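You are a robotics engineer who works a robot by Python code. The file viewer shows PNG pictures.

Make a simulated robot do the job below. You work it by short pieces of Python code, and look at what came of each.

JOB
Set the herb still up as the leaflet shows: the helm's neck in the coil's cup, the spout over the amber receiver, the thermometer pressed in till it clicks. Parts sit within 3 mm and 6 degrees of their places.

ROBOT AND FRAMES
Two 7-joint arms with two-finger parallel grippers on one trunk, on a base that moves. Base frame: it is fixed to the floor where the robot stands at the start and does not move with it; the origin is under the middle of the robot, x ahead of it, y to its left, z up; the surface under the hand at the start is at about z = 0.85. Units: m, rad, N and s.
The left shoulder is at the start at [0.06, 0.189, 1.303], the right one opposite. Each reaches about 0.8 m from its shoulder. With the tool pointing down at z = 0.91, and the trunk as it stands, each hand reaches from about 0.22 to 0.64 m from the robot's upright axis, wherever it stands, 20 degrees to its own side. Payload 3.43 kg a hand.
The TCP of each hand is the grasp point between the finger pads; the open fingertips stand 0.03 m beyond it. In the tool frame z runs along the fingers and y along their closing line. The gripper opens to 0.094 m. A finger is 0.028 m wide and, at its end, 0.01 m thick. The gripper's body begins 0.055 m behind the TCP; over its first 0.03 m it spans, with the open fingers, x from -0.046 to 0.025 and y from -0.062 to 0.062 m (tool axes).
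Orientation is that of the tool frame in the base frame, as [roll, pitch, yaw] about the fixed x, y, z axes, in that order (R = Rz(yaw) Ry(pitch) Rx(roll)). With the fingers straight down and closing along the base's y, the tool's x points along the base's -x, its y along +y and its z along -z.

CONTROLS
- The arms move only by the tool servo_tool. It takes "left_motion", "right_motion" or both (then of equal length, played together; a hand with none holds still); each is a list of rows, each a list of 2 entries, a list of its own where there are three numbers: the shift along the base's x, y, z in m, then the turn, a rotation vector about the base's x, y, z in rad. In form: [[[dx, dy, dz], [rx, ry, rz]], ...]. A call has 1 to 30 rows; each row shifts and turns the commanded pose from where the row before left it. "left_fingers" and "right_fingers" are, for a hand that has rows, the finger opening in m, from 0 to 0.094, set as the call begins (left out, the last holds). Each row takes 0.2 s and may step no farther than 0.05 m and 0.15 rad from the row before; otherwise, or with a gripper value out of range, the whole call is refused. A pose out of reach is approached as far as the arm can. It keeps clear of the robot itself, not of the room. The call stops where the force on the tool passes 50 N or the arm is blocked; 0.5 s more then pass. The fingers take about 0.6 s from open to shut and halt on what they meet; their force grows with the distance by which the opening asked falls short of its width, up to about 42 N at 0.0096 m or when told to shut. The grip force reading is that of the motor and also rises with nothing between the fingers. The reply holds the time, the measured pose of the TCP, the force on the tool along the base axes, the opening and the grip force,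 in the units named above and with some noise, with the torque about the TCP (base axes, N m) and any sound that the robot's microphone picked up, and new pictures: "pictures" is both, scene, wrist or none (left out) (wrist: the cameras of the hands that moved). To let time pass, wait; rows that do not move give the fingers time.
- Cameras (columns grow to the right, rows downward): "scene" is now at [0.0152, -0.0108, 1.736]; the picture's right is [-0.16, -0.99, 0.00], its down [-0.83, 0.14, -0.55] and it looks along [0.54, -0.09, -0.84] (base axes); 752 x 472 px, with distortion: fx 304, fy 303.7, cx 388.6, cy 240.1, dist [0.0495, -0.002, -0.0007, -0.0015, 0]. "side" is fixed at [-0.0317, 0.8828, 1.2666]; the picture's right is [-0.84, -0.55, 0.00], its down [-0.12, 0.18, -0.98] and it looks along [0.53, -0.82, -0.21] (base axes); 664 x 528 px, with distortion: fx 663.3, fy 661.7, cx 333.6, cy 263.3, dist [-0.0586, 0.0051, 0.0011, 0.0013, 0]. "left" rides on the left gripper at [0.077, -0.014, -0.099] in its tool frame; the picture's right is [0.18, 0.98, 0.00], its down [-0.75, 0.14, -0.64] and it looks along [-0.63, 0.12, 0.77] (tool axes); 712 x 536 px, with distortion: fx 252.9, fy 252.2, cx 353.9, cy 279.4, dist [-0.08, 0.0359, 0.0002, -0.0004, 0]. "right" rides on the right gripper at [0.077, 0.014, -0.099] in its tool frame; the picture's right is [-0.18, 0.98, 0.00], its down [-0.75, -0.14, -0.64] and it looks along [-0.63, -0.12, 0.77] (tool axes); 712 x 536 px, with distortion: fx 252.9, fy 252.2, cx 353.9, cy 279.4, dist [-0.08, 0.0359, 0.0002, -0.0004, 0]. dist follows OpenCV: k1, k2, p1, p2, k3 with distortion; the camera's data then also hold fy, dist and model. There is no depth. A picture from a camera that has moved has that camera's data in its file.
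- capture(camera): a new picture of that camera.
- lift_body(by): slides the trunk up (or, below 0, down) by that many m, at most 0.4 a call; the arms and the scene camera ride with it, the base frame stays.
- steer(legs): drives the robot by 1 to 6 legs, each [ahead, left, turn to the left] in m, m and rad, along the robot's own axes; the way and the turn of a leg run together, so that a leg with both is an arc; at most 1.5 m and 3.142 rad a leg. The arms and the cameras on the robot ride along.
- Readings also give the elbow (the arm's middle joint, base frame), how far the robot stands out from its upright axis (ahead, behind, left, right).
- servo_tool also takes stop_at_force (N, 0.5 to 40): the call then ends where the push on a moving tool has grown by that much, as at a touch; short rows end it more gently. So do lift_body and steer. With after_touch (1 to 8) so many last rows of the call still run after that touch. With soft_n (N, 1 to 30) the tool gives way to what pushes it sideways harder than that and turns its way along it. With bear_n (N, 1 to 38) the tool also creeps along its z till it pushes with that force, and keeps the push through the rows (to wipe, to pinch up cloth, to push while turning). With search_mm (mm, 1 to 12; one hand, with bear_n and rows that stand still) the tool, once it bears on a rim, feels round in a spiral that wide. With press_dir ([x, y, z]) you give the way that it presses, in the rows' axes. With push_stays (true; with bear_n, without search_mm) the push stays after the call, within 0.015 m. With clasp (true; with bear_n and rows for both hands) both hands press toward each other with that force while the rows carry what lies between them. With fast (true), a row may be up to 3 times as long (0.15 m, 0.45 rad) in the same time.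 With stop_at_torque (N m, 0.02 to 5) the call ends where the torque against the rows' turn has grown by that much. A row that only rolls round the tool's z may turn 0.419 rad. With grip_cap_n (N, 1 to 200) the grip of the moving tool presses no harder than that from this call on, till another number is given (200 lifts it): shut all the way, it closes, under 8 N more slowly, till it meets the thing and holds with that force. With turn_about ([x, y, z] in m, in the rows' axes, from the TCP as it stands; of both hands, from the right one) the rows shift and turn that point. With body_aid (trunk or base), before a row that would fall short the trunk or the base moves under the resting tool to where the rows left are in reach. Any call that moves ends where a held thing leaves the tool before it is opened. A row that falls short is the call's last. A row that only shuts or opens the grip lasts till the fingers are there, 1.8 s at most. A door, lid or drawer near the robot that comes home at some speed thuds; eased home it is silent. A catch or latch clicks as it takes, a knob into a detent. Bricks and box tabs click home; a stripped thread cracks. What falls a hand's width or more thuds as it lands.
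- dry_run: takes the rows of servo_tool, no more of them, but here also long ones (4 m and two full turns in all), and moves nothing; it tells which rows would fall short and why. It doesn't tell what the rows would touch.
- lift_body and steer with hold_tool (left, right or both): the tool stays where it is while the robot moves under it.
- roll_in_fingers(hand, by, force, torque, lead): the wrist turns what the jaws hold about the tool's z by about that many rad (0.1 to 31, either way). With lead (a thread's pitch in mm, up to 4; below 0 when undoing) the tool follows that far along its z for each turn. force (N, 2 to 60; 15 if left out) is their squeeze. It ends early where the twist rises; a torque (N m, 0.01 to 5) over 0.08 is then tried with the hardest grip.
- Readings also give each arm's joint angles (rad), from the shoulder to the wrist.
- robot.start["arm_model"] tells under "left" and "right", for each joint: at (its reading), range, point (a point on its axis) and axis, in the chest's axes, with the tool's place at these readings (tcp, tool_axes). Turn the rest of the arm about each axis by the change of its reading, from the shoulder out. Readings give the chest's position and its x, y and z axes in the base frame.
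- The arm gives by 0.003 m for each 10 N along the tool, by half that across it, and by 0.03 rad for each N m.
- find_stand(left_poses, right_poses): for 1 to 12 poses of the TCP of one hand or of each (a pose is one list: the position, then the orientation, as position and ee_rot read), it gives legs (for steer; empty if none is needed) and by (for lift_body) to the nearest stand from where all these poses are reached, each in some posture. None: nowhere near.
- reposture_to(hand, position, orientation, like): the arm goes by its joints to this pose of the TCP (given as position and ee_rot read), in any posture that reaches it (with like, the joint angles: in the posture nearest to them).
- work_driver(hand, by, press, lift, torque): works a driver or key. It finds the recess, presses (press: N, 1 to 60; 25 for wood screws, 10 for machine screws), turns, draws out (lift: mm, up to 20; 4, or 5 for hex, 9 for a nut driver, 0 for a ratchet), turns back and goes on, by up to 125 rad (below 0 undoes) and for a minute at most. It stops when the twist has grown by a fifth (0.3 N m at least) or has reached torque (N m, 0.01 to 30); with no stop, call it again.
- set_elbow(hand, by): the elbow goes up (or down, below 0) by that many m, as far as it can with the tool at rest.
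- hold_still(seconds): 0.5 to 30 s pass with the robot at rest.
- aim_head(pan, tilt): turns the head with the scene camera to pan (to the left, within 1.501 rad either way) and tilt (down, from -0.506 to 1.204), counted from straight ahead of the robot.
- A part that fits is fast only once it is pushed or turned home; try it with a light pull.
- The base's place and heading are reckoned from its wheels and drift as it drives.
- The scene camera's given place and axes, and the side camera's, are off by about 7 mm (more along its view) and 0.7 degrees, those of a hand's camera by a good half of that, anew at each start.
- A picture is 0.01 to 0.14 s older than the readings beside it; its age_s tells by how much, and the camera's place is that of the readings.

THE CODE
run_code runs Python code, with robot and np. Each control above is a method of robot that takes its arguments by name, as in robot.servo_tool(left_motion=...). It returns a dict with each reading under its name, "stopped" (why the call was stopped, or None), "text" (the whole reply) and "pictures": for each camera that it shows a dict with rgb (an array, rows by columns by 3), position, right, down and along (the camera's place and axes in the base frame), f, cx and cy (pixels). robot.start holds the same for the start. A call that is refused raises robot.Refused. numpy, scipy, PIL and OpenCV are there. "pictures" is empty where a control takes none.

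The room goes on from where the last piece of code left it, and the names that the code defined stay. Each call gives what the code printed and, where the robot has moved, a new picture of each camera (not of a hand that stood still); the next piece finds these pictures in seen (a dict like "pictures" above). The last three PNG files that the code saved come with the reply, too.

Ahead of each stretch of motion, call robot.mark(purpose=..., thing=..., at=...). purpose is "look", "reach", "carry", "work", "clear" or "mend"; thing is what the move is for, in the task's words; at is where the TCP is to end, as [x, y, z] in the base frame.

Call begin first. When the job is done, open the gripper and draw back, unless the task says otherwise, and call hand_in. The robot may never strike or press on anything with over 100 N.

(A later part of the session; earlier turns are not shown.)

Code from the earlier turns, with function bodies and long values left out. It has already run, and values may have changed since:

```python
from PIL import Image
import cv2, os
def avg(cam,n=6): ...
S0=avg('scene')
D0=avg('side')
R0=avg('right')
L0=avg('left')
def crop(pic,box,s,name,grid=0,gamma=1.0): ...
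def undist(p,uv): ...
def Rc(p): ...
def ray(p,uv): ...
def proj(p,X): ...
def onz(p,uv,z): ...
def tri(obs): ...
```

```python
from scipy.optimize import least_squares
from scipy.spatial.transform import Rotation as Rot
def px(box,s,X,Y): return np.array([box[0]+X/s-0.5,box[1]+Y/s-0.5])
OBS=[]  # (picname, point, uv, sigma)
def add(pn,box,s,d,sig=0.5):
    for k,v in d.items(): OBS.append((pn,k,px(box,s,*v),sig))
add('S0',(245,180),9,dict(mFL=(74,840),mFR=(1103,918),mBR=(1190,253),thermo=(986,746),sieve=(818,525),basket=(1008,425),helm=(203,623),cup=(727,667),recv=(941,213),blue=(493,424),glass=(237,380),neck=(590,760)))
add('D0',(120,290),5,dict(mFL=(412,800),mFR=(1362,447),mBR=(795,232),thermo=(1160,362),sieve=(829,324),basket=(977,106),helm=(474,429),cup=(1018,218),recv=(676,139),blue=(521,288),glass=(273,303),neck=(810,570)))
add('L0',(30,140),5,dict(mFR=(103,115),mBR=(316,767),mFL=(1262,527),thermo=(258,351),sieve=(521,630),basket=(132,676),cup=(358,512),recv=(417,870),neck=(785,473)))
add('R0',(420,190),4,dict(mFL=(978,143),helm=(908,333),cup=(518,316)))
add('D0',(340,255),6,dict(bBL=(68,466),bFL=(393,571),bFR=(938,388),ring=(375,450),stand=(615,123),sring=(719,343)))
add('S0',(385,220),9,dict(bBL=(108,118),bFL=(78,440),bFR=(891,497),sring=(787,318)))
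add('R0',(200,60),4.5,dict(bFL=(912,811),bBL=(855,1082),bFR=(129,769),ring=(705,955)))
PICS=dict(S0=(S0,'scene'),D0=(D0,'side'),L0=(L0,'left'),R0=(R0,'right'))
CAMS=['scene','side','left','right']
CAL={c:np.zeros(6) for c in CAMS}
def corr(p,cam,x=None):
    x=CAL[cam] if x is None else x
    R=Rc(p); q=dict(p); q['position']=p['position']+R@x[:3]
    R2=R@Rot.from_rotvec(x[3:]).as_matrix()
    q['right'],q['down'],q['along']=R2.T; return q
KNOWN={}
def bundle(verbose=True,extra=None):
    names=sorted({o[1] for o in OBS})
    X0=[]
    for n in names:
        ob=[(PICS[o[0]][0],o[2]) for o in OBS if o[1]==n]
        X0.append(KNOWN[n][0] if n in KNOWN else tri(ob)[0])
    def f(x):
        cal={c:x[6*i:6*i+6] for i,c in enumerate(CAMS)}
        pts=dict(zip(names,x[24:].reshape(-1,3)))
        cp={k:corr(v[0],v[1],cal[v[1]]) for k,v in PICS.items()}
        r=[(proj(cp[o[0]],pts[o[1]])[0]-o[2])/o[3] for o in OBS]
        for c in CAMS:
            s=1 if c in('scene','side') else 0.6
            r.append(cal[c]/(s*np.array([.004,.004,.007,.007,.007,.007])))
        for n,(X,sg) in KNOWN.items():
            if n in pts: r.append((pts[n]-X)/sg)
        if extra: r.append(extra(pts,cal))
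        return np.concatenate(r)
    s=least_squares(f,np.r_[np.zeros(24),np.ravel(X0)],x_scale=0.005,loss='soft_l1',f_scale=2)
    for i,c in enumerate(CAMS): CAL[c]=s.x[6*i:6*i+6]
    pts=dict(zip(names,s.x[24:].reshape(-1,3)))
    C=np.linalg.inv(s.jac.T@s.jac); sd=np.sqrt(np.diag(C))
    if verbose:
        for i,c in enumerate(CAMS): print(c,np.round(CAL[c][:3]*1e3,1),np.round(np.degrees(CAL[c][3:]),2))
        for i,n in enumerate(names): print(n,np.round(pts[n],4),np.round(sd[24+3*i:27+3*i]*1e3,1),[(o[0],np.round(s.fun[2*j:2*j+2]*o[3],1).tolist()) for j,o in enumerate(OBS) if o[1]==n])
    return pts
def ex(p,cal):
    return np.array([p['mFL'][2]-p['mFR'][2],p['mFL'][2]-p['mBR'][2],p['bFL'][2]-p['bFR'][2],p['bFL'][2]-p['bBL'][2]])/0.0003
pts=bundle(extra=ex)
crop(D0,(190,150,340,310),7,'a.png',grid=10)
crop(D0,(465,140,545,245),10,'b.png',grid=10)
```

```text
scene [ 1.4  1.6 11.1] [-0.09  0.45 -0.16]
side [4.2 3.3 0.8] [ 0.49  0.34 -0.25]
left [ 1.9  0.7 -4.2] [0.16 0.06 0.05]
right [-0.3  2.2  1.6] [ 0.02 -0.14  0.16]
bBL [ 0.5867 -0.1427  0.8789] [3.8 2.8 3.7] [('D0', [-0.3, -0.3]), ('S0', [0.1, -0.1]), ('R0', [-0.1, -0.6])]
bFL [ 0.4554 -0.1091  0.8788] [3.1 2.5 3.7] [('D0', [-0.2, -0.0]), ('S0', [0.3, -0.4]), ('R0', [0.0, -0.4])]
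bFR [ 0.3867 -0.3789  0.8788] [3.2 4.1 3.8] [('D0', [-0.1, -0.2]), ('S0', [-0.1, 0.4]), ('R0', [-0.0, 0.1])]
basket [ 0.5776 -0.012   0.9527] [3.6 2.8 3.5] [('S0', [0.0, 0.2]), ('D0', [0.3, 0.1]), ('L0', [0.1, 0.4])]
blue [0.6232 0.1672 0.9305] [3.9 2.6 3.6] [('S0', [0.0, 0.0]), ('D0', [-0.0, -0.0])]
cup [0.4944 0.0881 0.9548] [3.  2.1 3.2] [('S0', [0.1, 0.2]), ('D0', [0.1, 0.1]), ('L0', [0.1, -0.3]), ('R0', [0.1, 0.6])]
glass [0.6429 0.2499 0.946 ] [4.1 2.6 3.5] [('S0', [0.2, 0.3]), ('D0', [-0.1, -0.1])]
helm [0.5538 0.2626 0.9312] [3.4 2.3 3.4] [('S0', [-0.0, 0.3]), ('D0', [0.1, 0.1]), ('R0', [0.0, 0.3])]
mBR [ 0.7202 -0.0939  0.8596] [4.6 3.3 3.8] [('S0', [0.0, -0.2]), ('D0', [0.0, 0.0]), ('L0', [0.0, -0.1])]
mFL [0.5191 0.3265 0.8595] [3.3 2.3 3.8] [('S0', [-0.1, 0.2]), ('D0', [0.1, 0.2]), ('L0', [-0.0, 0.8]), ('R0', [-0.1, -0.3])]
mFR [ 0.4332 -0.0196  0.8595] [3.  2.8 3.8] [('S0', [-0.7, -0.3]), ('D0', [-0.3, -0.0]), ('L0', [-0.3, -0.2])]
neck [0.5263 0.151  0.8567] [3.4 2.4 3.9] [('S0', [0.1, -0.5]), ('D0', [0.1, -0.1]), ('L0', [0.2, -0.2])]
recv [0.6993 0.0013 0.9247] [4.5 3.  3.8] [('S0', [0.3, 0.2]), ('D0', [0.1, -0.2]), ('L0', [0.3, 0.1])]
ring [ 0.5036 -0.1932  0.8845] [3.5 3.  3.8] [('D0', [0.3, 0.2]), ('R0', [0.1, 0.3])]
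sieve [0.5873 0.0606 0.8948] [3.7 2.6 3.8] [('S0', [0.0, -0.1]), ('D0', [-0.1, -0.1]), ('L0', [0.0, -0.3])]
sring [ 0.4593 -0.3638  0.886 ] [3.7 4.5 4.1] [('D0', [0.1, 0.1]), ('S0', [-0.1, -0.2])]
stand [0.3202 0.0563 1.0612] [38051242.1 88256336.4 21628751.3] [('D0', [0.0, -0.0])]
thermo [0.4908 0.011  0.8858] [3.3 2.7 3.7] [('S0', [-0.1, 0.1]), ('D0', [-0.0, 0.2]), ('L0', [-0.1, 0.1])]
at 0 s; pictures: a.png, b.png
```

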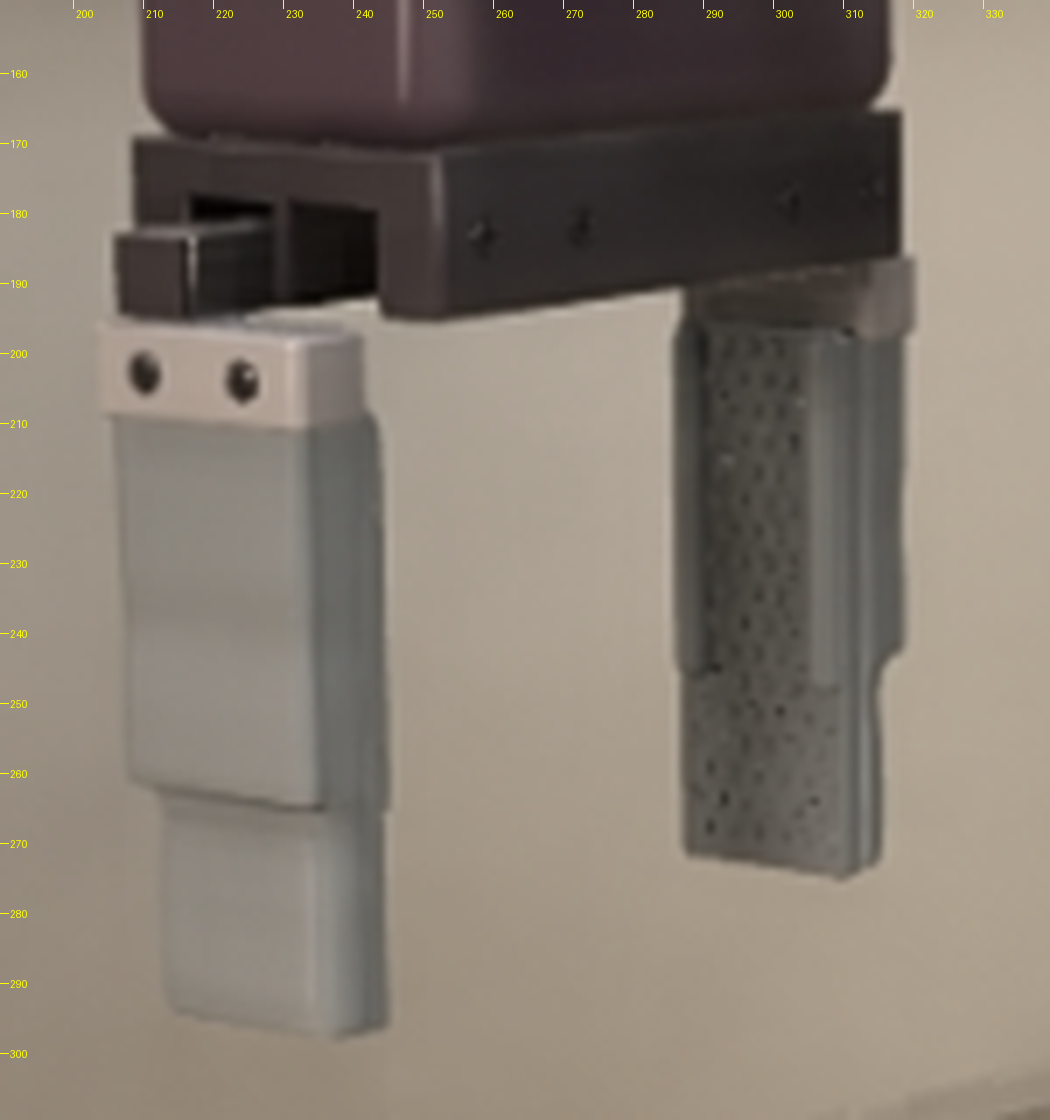

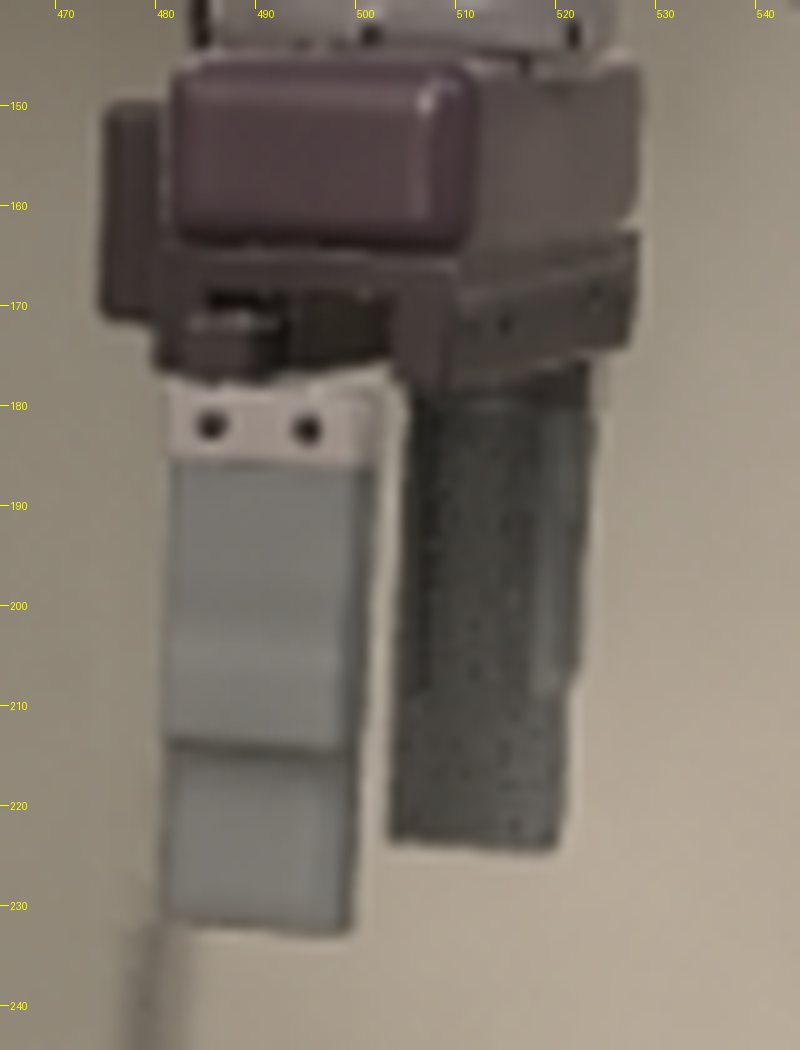

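```python
from PIL import ImageDraw
st=robot.start
def pose(r,h): return np.array(r[h+'_position']),Rot.from_euler('xyz',r[h+'_ee_rot']).as_matrix()
def overlay(pic,cam,box,s,name,polys,grid=10,gamma=1.0,raw=False):
    im=crop(pic,box,s,name,grid=grid,gamma=gamma); d=ImageDraw.Draw(im); q=pic if raw else corr(pic,cam)
    for i,pl in enumerate(polys):
        uv=(proj(q,pl)-np.array(box[:2])+0.5)*s
        col=[(0,255,0),(0,255,255),(255,0,255)][i%3]
        if len(uv)==1: d.ellipse([uv[0,0]-2,uv[0,1]-2,uv[0,0]+2,uv[0,1]+2],outline=col)
        else: d.line([tuple(a) for a in uv],fill=col,width=1)
    im.save(name); return im
def fingers(r,h,w=None):
    p,R=pose(r,h); w=r[h+'_gripper_width'] if w is None else w; out=[]
    for sg in(1,-1):
        out.append(p+np.array([[.014,sg*w/2,0],[.014,sg*w/2,.03],[-.014,sg*w/2,.03],[-.014,sg*w/2,0],[.014,sg*w/2,0]])@R.T)
        out.append(p+np.array([[.014,sg*w/2,.03],[.014,sg*(w/2+.01),.03],[-.014,sg*(w/2+.01),.03],[-.014,sg*w/2,.03]])@R.T)
    return out
def hcat(ims,name):
    W=sum(i.width for i in ims);H=max(i.height for i in ims);o=Image.new('RGB',(W,H));x=0
    for i in ims:o.paste(i,(x,0));x+=i.width
    o.save(name)
hcat([overlay(D0,'side',(195,220,330,310),6,'t.png',fingers(st,'left')),overlay(D0,'side',(470,190,535,245),9,'t.png',fingers(st,'right'))],'a.png')
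hcat([overlay(R0,'right',(225,220,305,300),8,'t.png',fingers(st,'right')),overlay(R0,'right',(425,190,505,270),8,'t.png',fingers(st,'right'))],'b.png')
hcat([overlay(L0,'left',(215,190,295,270),8,'t.png',fingers(st,'left')),overlay(L0,'left',(405,220,485,300),8,'t.png',fingers(st,'left'))],'c.png')
os.remove('t.png')
```

```text
at 0 s; pictures: a.png, b.png, c.png
```

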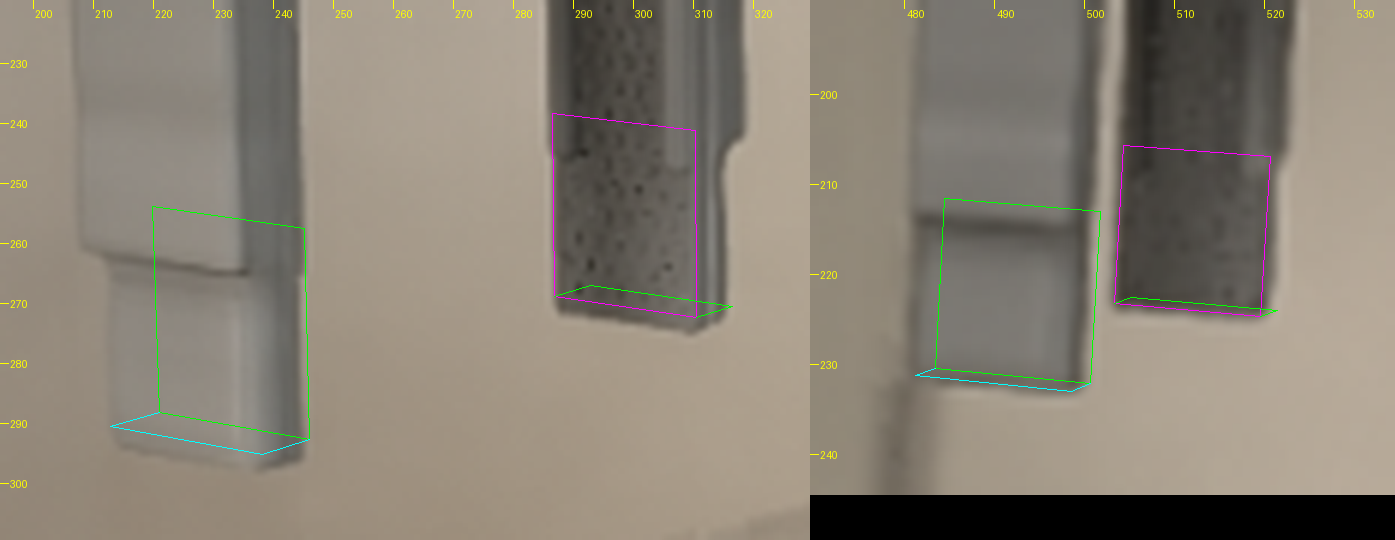

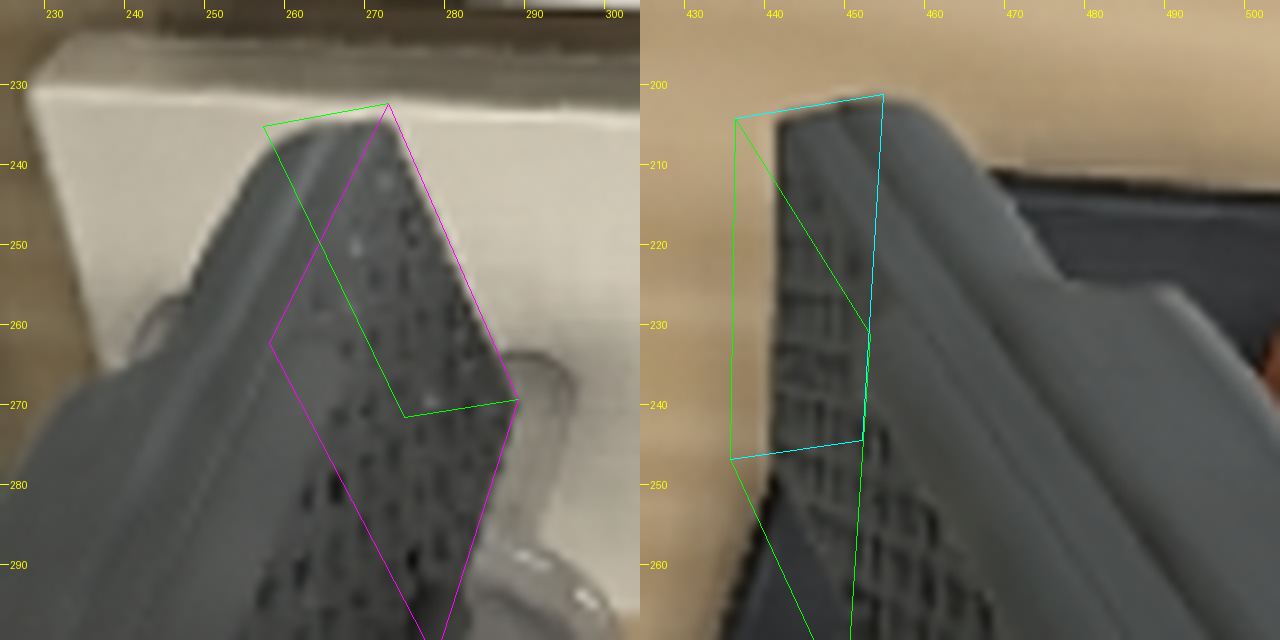

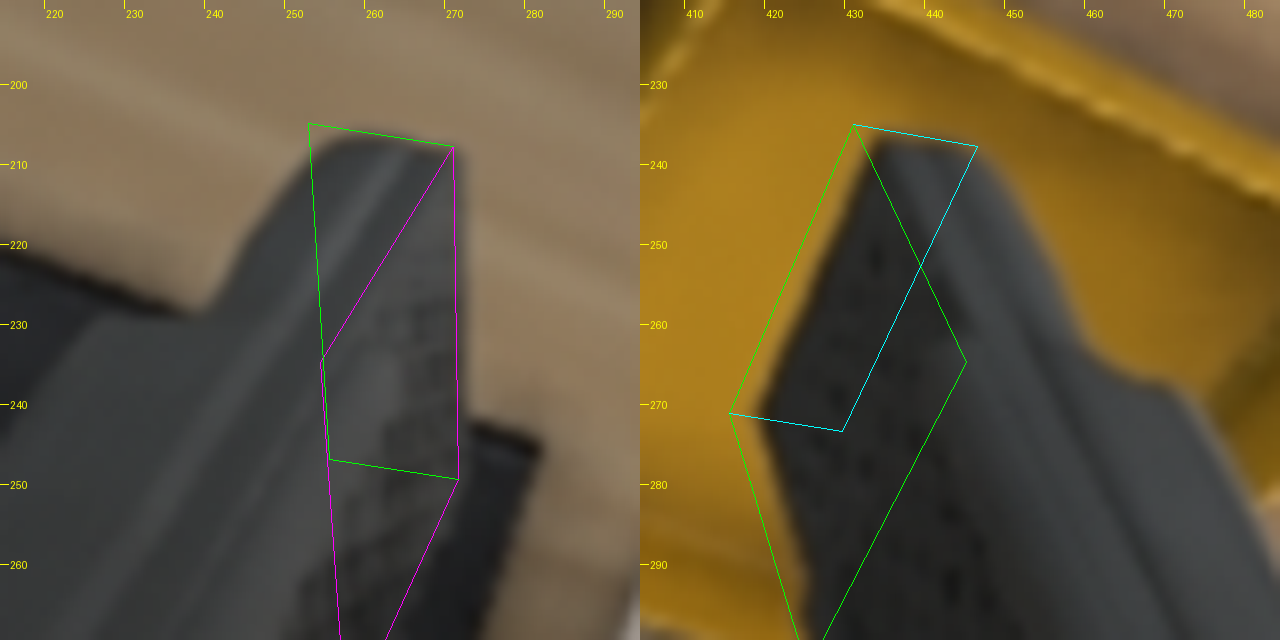

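```python
def tip(r,h,sx,sy,out=0.0):
    p,R=pose(r,h); w=r[h+'_gripper_width']
    return p+R@np.array([sx*.0137,sy*(w/2+0.0008+out),.0298])
OBS[:]=[o for o in OBS if o[1]!='stand']
for h in('left','right'):
    for sx in(1,-1):
        for sy in (1,-1): KNOWN[f'{h}{sx}{sy}']=(tip(st,h,sx,sy),0.0006)
add('D0',(195,220),6,{'left-1-1':(556,313),'left1-1':(693,332),'left11':(303,461)},0.7)
add('D0',(470,190),9,{'right-1-1':(306,312),'right1-1':(454,319)},0.7)
add('R0',(225,220),8,{'right1-1':(389,120),'right-1-1':(512,402)},0.8)
add('R0',(425,190),8,{'right11':(138,123),'right-11':(133,478)},0.8)
add('L0',(215,190),8,{'left1-1':(465,149),'left-1-1':(467,478)},0.8)
add('L0',(405,220),8,{'left11':(236,141),'left-11':(120,418)},0.8)
pts=bundle(extra=ex)
Sc,Dc,Lc,Rr=corr(S0,'scene'),corr(D0,'side'),corr(L0,'left'),corr(R0,'right')
n=np.array([np.cos(np.radians(14.1)),-np.sin(np.radians(14.1)),0])
for nm,p,uv in [('edgeS',Sc,[(200,342),(330,350)]),('edgeL',Lc,[(250,92),(400,165),(598,281)]),('edgeR',Rr,[(300,16),(600,38)]),('wall',Sc,[(300,185),(450,196)])]:
    X=onz(p,np.array(uv,float),0.85); print(nm,X.round(3),(X@n).round(3))
crop(L0,(130,0,330,100),6,'a.png',grid=20,gamma=0.7)
crop(R0,(150,0,500,70),4,'b.png',grid=20,gamma=0.7)
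crop(D0,(0,0,664,528),2,'c.png',grid=50)
```

```text
scene [ 2.3  1.7 12.4] [-0.06  0.45 -0.07]
side [ 4.7 -1.3  1. ] [ 0.3   0.33 -0.3 ]
left [ 0.6  0.4 -4.4] [ 0.14  0.05 -0.02]
right [-1.9  1.   2.9] [-0.15 -0.03  0.28]
bBL [ 0.5866 -0.1436  0.8794] [1.8 1.3 1.4] [('D0', [-0.3, -0.4]), ('S0', [0.1, -0.1]), ('R0', [-0.0, -0.5])]
bFL [ 0.4554 -0.1101  0.8794] [1.3 1.1 1.4] [('D0', [-0.3, 0.1]), ('S0', [0.5, -0.4]), ('R0', [0.1, -0.4])]
bFR [ 0.3864 -0.3784  0.8794] [1.3 2.  1.5] [('D0', [-0.2, -0.2]), ('S0', [-0.2, 0.5]), ('R0', [-0.2, 0.1])]
basket [ 0.5778 -0.0131  0.9534] [1.8 1.8 1.6] [('S0', [0.0, 0.2]), ('D0', [0.3, 0.1]), ('L0', [0.1, 0.4])]
blue [0.6238 0.1659 0.9312] [2.1 1.7 1.7] [('S0', [-0.0, -0.0]), ('D0', [0.0, 0.0])]
cup [0.4947 0.0866 0.9553] [1.1 0.9 1.1] [('S0', [0.2, 0.2]), ('D0', [0.1, 0.4]), ('L0', [-0.0, -0.2]), ('R0', [0.2, 0.8])]
glass [0.6437 0.2484 0.9467] [2.3 1.7 1.7] [('S0', [0.1, 0.2]), ('D0', [-0.1, -0.1])]
helm [0.5544 0.261  0.932 ] [1.5 1.2 1.4] [('S0', [-0.0, 0.2]), ('D0', [0.2, 0.3]), ('R0', [0.1, 0.5])]
left-1-1 [0.3437 0.3761 1.125 ] [0.5 0.5 0.5] [('D0', [-0.0, -0.3]), ('L0', [0.0, -0.1])]
left-11 [0.3435 0.4717 1.1252] [0.5 0.5 0.6] [('L0', [-0.2, 0.0])]
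left1-1 [0.3162 0.3762 1.1251] [0.4 0.5 0.5] [('D0', [0.3, 0.0]), ('L0', [-0.0, 0.3])]
left11 [0.3164 0.4713 1.1252] [0.5 0.5 0.5] [('D0', [-0.3, -0.3]), ('L0', [0.2, -0.5])]
mBR [ 0.7202 -0.0948  0.8602] [2.5 2.1 1.6] [('S0', [-0.1, -0.2]), ('D0', [0.1, -0.2]), ('L0', [0.1, -0.2])]
mFL [0.5198 0.325  0.8602] [1.5 1.1 1.6] [('S0', [-0.1, 0.2]), ('D0', [0.2, 0.4]), ('L0', [-0.1, 1.2]), ('R0', [-0.2, -0.4])]
mFR [ 0.4334 -0.0208  0.8602] [1.3 1.8 1.6] [('S0', [-0.6, -0.3]), ('D0', [-0.5, -0.0]), ('L0', [-0.3, -0.3])]
neck [0.5265 0.1498 0.8575] [1.7 1.4 1.8] [('S0', [0.1, -0.4]), ('D0', [0.2, -0.1]), ('L0', [0.2, -0.1])]
recv [ 0.6998 -0.      0.925 ] [2.5 2.  1.9] [('S0', [0.3, 0.2]), ('D0', [0.1, -0.3]), ('L0', [0.3, 0.0])]
right-1-1 [ 0.3248 -0.2072  1.1009] [0.5 0.5 0.5] [('D0', [0.2, -0.3]), ('R0', [0.4, 0.4])]
right-11 [ 0.3258 -0.1111  1.1014] [0.6 0.5 0.6] [('R0', [-0.4, -0.8])]
right1-1 [ 0.2976 -0.207   1.1012] [0.5 0.5 0.5] [('D0', [-0.5, 0.2]), ('R0', [-0.0, -0.2])]
right11 [ 0.2977 -0.1111  1.1009] [0.5 0.5 0.6] [('R0', [-0.2, 0.1])]
ring [ 0.5034 -0.1939  0.8849] [1.6 1.4 1.7] [('D0', [0.3, 0.3]), ('R0', [0.1, 0.4])]
sieve [0.5875 0.0594 0.8954] [1.9 1.7 1.8] [('S0', [0.0, -0.1]), ('D0', [-0.1, -0.1]), ('L0', [0.0, -0.2])]
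sring [ 0.459  -0.3641  0.8864] [2.  3.  2.1] [('D0', [0.1, 0.1]), ('S0', [-0.1, -0.2])]
thermo [0.4909 0.0099 0.8867] [1.5 1.7 1.7] [('S0', [-0.1, 0.1]), ('D0', [-0.0, 0.2]), ('L0', [-0.1, 0.1])]
edgeS [[0.333 0.451 0.85 ]
 [0.249 0.104 0.85 ]] [0.213 0.216]
edgeL [[0.289 0.277 0.85 ]
 [0.343 0.5   0.85 ]
 [0.486 1.001 0.85 ]] [0.213 0.211 0.228]
edgeR [[ 0.175 -0.194  0.85 ]
 [ 0.257  0.125  0.85 ]] [0.217 0.219]
wall [[ 0.884  0.179  0.85 ]
 [ 0.739 -0.378  0.85 ]] [0.814 0.808]
at 0 s; pictures: a.png, b.png, c.png
```

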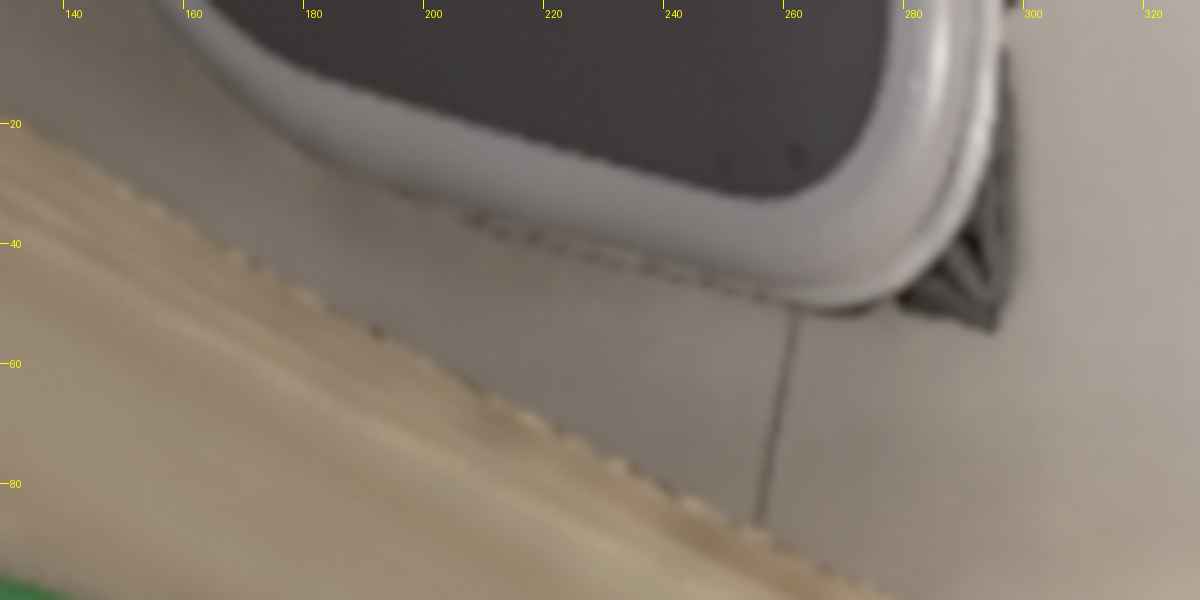

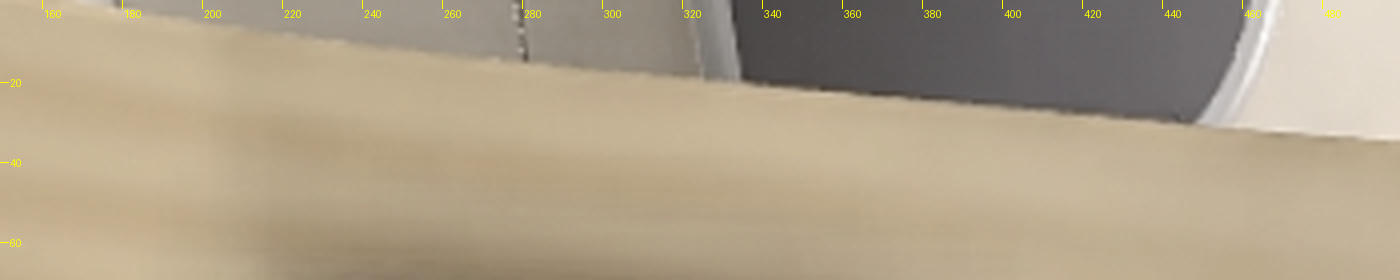

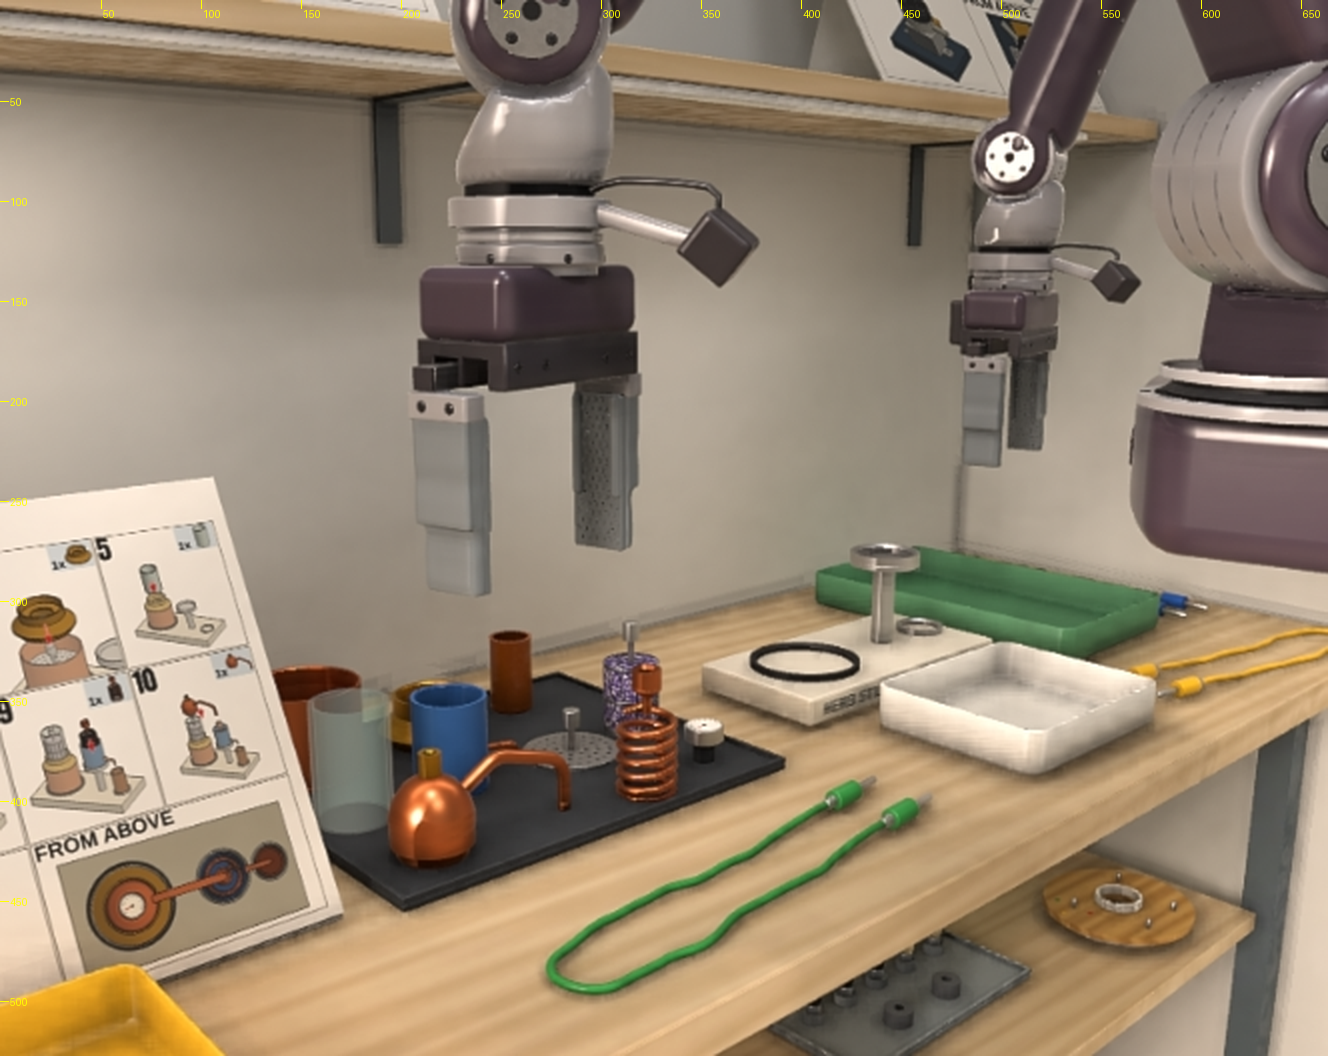

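```python
t=np.array([np.sin(np.radians(14.1)),np.cos(np.radians(14.1)),0])
crop(S0,(200,0,560,130),4,'a.png',grid=20)
crop(D0,(290,0,600,130),4,'b.png',grid=20)
def circ(c,r,z=None,N=48):
    a=np.linspace(0,2*np.pi,N+1); return np.c_[c[0]+r*np.cos(a),c[1]+r*np.sin(a),np.full(N+1,c[2] if z is None else z)]
# widths from side picture (crop x5): left/right silhouettes
def wid(p,box,s,x1,x2,y,X):
    d=np.linalg.norm(X-p['position']); a=ray(p,px(box,s,x1,y)); b=ray(p,px(box,s,x2,y))
    return 2*d*np.sin(np.arccos(a@b)/2)
B=(120,290)
for k,x1,x2,y in [('glass',168,378,303),('blue',425,618,288),('recv',625,727,139),('helm',446,503,429),('helm',371,591,600),('cup',983,1054,240),('cup',940,1096,430),('basket',957,997,120),('basket',907,1050,210),('sieve',808,850,335),('sieve',705,950,424),('thermo',1111,1211,375),('thermo',1133,1188,440)]:
    print(k,round(wid(Dc,B,5,x1,x2,y,pts[k]),4))
def zat(p,box,s,X,Y,c,r=0):
    # height where the ray passes the near side of a cylinder
    d=ray(p,px(box,s,X,Y)); h=np.linalg.norm(c[:2]-p['position'][:2])-r
    return p['position'][2]+d[2]*h/np.linalg.norm(d[:2])
for k,X,Y,r in [('glass',285,633,.028),('recv',680,333,.016),('helm',485,722,.022),('helm',485,697,.027),('helm',475,495,.007),('cup',1017,552,.019),('cup',1018,288,.009),('basket',977,153,.006),('sieve',828,471,.036),('sieve',828,368,.006),('thermo',1160,458,.008),('thermo',1160,415,.014)]:
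    print(k,Y,round(zat(Dc,B,5,X,Y,pts[k],r),4))
X,_=tri([(Sc,(226.5,174.5)),(Dc,(106.5,239))]);print('leaflet top right',X,_)
X,_=tri([(Sc,(244.5,267.5)),(Dc,(171.5,457.5))]);print('leaflet bottom right',X,_)
```

```text
glass 0.0589
blue 0.0581
recv 0.0363
helm 0.0152
helm 0.0582
cup 0.0213
cup 0.0466
basket 0.0136
basket 0.0483
sieve 0.0137
sieve 0.0795
thermo 0.0323
thermo 0.0177
glass 633 0.8572
recv 333 0.8569
helm 722 0.8571
helm 697 0.8668
helm 495 0.9162
cup 552 0.8562
cup 288 0.9369
basket 153 0.9387
sieve 471 0.8587
sieve 368 0.8822
thermo 458 0.857
thermo 415 0.8741
leaflet top right [0.69206898 0.31476541 1.11308541] [array([-0.1, -0.1]), array([0.1, 0.1])]
leaflet bottom right [0.54667543 0.35308998 0.85441829] [array([0.1, 0.2]), array([-0.5, -0.4])]
at 0 s; pictures: a.png, b.png
```

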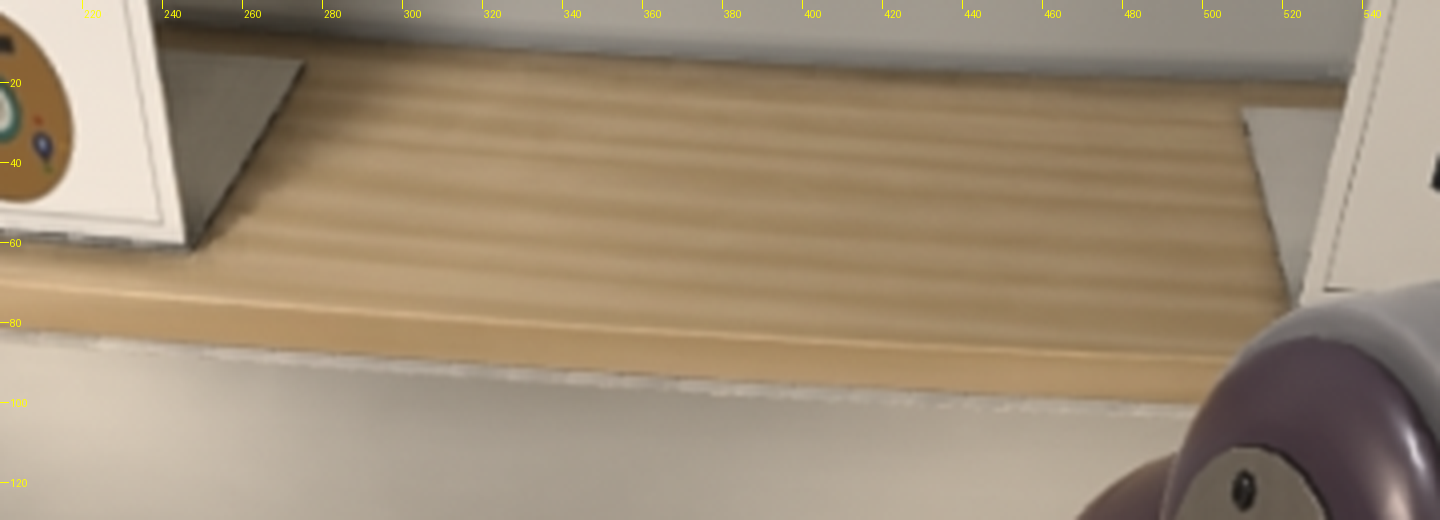

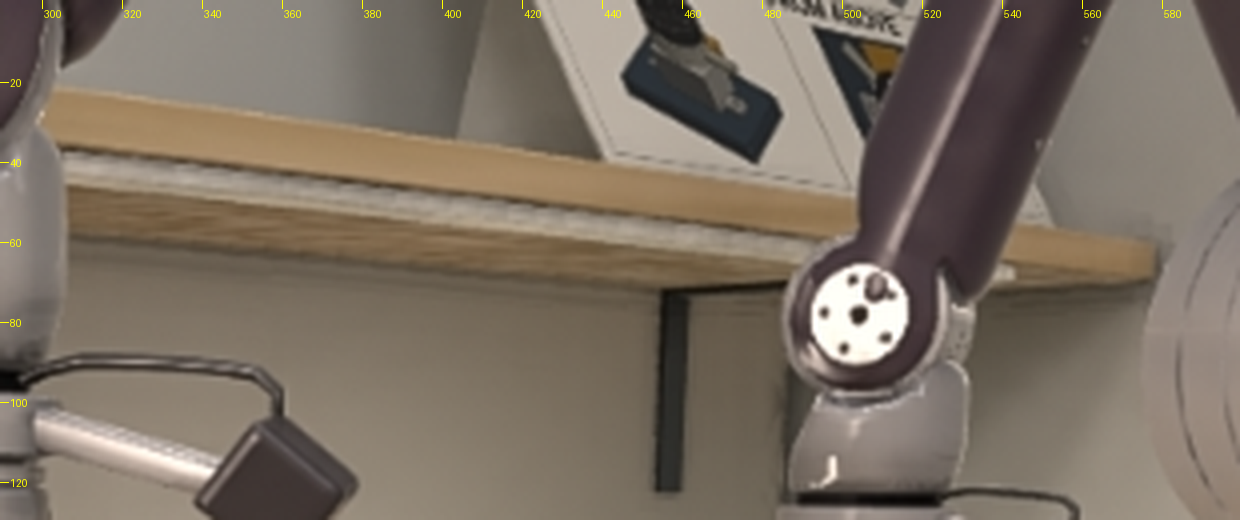

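```python
def line_nz(o1,o2):
    A=[];b=[]
    for p,uv in (o1,o2):
        d=ray(p,uv); d2=np.array([d@n,d[2]]); o=np.array([p['position']@n,p['position'][2]])
        m=np.array([-d2[1],d2[0]]);A.append(m);b.append(m@o)
    return np.linalg.solve(A,b)
print('shelf top edge',line_nz((Sc,px((200,0),4,800,335)),(Dc,px((290,0),4,300,120))))
print('shelf bottom edge',line_nz((Sc,px((200,0),4,800,382)),(Dc,px((290,0),4,300,172))))
zm=0.8565
print(tri([(Sc,px((245,180),9,371,197)),(Dc,px(B,5,175,258))]))
print(tri([(Sc,px((245,180),9,700,280)),(Dc,px(B,5,485,283))]))
u=(pts['sring']-pts['ring'])[:2]; u/=np.linalg.norm(u); stc=pts['ring'][:2]+0.115*u
print(stc, zat(Dc,(340,255),6,615,123,np.r_[stc,0]),zat(Dc,(340,255),6,615,184,np.r_[stc,0],0.033), wid(Dc,(340,255),6,510,721,130,np.r_[stc,0.96]),wid(Dc,(340,255),6,208,542,450,pts['ring']),wid(Dc,(340,255),6,649,790,345,pts['sring']))
print(tri([(Rr,px((200,60),4.5,380,1103)),(Dc,px((340,255),6,615,123))]))
```

```text
shelf top edge [0.55318348 1.41891034]
shelf bottom edge [0.55214453 1.39797392]
(array([0.73223317, 0.2074464 , 0.93278777]), [array([0.3, 0.4]), array([-0.8, -0.7])])
(array([0.70552093, 0.09536216, 0.8967117 ]), [array([0.1, 0.1]), array([-0.2, -0.1])])
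[ 0.47432035 -0.30517661] 0.9733655545931472 0.9607960571329721 0.0686363882748288 0.10419493019692237 0.04767654316935768
(array([ 0.47124169, -0.29464772,  0.97593389]), [array([-0. , -0.1]), array([-0., -0.])])
at 0 s; pictures: none, as the robot has not moved
```

```python
def Rz(a): return Rot.from_euler('z',a).as_matrix()
R_DOWN=np.diag([-1.,1,-1])
def Rtool(yaw_deg,tilt_deg=0):
    # yaw 0: camera on the robot's side, closing along y ; tilt>0: fingers point ahead (about closing line)
    return Rz(np.radians(yaw_deg))@Rot.from_euler('y',-np.radians(tilt_deg)).as_matrix()@R_DOWN
c=np.array([0.087,-0.085,0]);hd=np.radians(-20)
pL,RL=pose(st,'left')
for nm,P_,R_ in [('boiler',[.732,.207,.93],Rtool(-14)),('recv',[.70,0,.92],Rtool(76)),('sring',[.459,-.364,.94],Rtool(-104)),('sring2',[.459,-.364,.94],Rtool(76)),('thermo',[.491,.01,.90],Rtool(-14,15)),('top',[.503,-.194,1.19],Rtool(-14,15)),('helm',[.554,.261,.89],Rtool(76)),('helm2',[.503,-.194,1.1],Rtool(76))]:
    Pr=Rz(-hd)@(np.array(P_)-c); Rr_=Rz(-hd)@R_
    r=robot.dry_run(left_motion=[[list(Pr-pL),list(Rot.from_matrix(Rr_@RL.T).as_rotvec())]])
    print(nm,Pr.round(3),r['text'][:400])
polys=[circ([.7322,.2074,.9328],.045),circ([.7322,.2074,zm],.045),circ([.7055,.0954,.8967],.034),circ([.7055,.0954,.868],.045)]
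hcat([overlay(S0,'scene',(265,185,345,235),9,'t.png',polys),overlay(D0,'side',(125,320,245,400),6,'t.png',polys)],'a.png')
polys=[circ(np.r_[stc,.9734],.034),circ(np.r_[stc,.8795],.011),circ(pts['ring'],.052),circ(pts['ring'],.046),circ(pts['sring'],.024)]
hcat([overlay(R0,'right',(235,235,395,330),5,'t.png',polys),overlay(D0,'side',(365,265,480,350),6,'t.png',polys)],'b.png')
os.remove('t.png')
```

```text
boiler [0.506 0.495 0.93 ] every row is in reach
recv [0.547 0.29  0.92 ] every row is in reach
sring [ 0.445 -0.135  0.94 ] every row is in reach
sring2 [ 0.445 -0.135  0.94 ] every row is in reach
thermo [0.347 0.227 0.9  ] left hand would fall short: row 1 (row 1: joint 3 at its end (1 is at the shoulder); short by 0.065 m and 0.052 rad; another posture of the arm reaches the last pose; with body_aid the robot looks for a place from which the rows are in reach)
top [0.428 0.04  1.19 ] every row is in reach
helm [0.32  0.485 0.89 ] every row is in reach
helm2 [0.428 0.04  1.1  ] every row is in reach
at 0 s; pictures: scene, side, a.png, b.png
```

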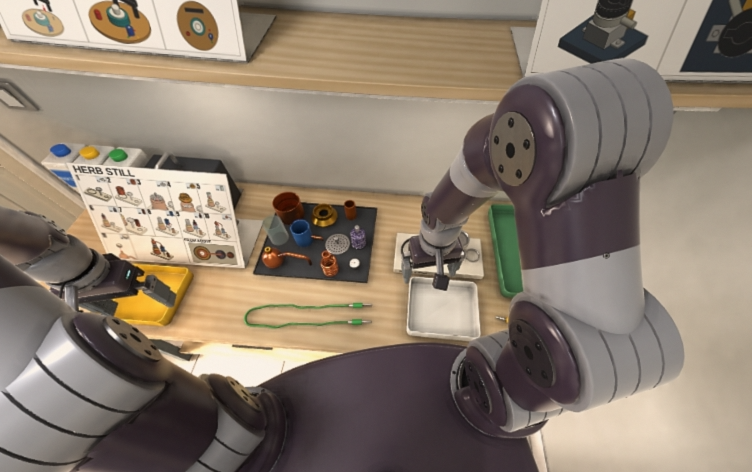

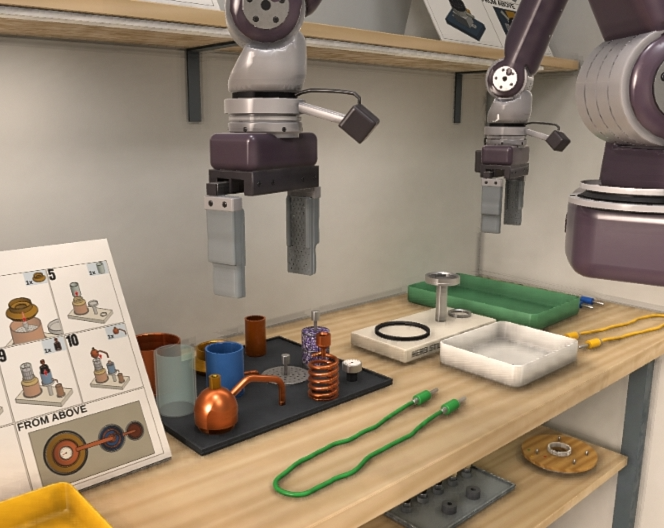

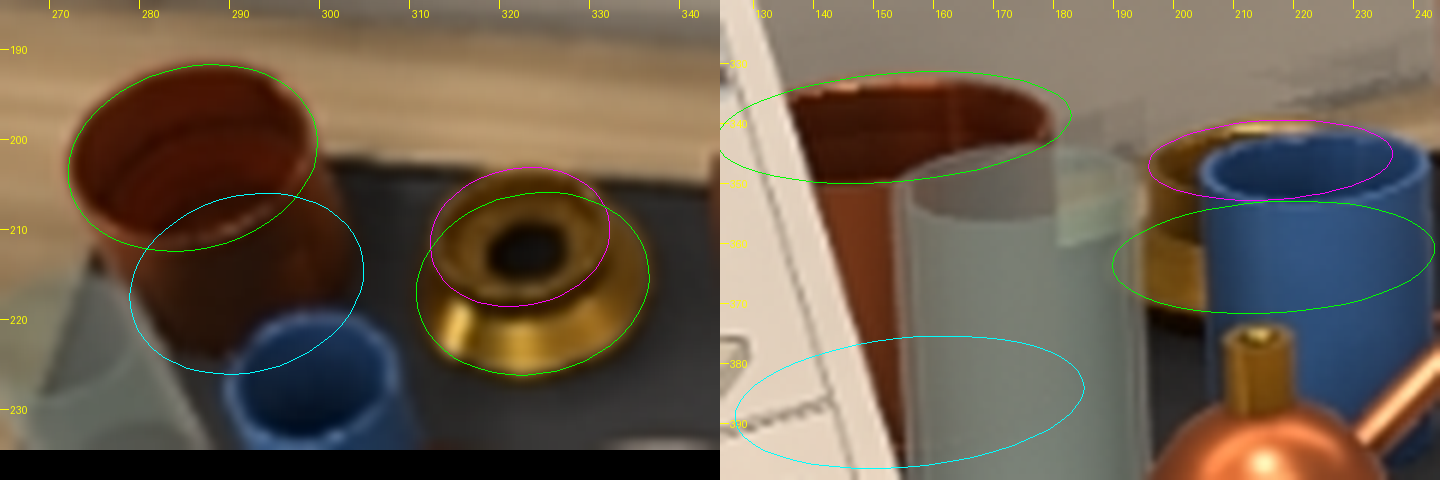

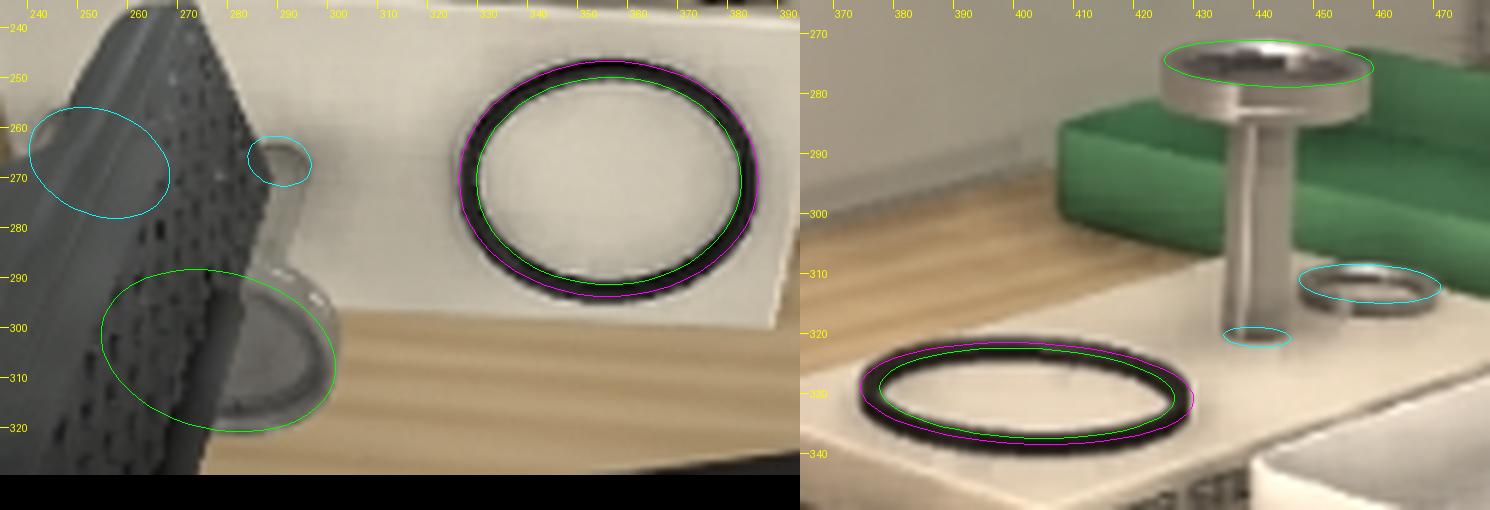

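```python
def dry(wps,c=c,hd=hd,p0=pL,R0_=RL):
    rows=[];p,R=p0,R0_
    for P_,R_ in wps:
        Pr=Rz(-hd)@(np.array(P_)-c); Rr_=Rz(-hd)@R_
        rows.append([list(Pr-p),list(Rot.from_matrix(Rr_@R.T).as_rotvec())]);p,R=Pr,Rr_
    return robot.dry_run(left_motion=rows)['text'][:420]
for yaw,tilt in [(-14,0),(-14,12),(-14,15),(-40,15),(10,15)]:
    print(yaw,tilt,dry([([.503,-.194,1.12],Rtool(-14)),([.491,.01,1.05],Rtool(yaw,tilt)),([.491,.01,.90],Rtool(yaw,tilt))]))
print(dry([([.503,-.194,1.12],Rtool(-14)),([.495,.087,1.05],Rtool(-14)),([.495,.087,.96],Rtool(-14))]))
print(dry([([.503,-.194,1.12],Rtool(-14)),([.578,-.013,1.05],Rtool(-14,15)),([.578,-.013,.96],Rtool(-14,15)),([.578,-.013,1.1],Rtool(-14,15)),([.503,-.194,1.19],Rtool(-14,15))]))
```

```text
-14 0 every row is in reach
-14 12 every row is in reach
-14 15 every row is in reach
-40 15 every row is in reach
10 15 every row is in reach
every row is in reach
every row is in reach
at 0 s; pictures: scene, side
```

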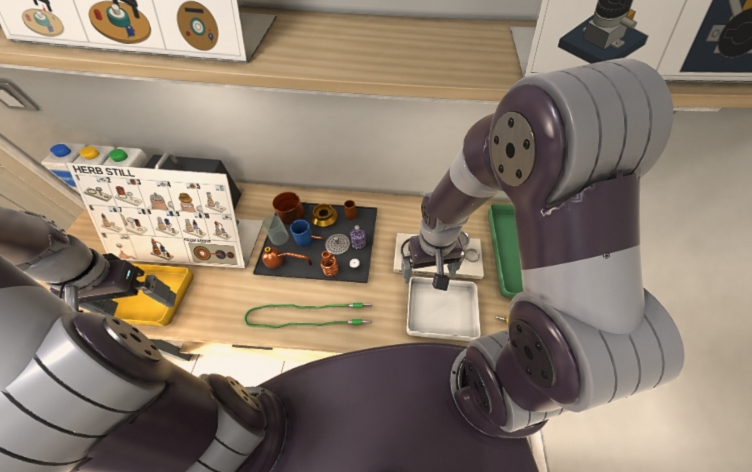

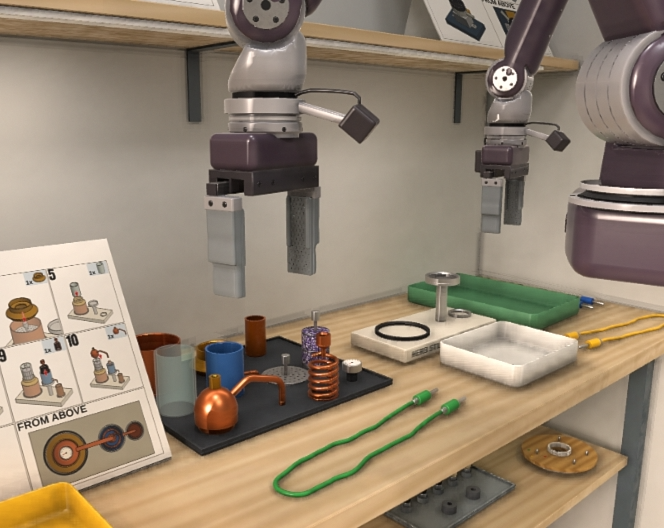

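```python
robot.mark(purpose="reach",thing="boiler (stand at the bench)",at=[0.54,0.20,1.155])
r=robot.steer(legs=[[0.100,-0.069,-0.349]])
print(r['text'])
```

```text
t: 4.7
left_position: [0.492, 0.2702, 1.1545]
left_ee_rot: [-3.138, -0.002, 2.888]
left_ft_force: [-0.2, 0.4, 0.3]
left_torque: [0.03, 0.01, 0.01]
left_gripper_width: 0.0939
left_finger_force: 0.0
left_joint angles: [0.717, 0.291, 0.372, 1.85, 0.0, 0.628, -0.716]
left_elbow: [0.324, 0.1825, 1.5598]
right_position: [0.3272, -0.2913, 1.1314]
right_ee_rot: [-3.139, -0.003, 2.889]
right_ft_force: [-0.5, 0.5, -0.5]
right_torque: [0.02, -0.01, -0.01]
right_gripper_width: 0.094
right_finger_force: 0.1
right_joint angles: [-0.115, 0.014, 0.574, 2.173, -0.002, 0.382, 0.117]
right_elbow: [0.1968, -0.2732, 1.5742]
trunk travel left (down, up): [-0.875, 0.115]
robot x, y, heading: [0.0678, -0.0567, -0.254]
stands out: [0.386, 0.254, 0.486, 0.26]
chest position: [0.0675, -0.0581, 1.302]
chest axes: [[0.9683, -0.2498, -0.0009], [0.2498, 0.9683, -0.0007], [0.0011, 0.0005, 1.0]]
head pan, tilt: [-0.164, 0.993]
stops so far: 1
stopped in leg 1: the robot was blocked (the scanner: something stands in the base's way); the commanded pose is now the measured one
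at 5 s; pictures: scene, right, left, side
```

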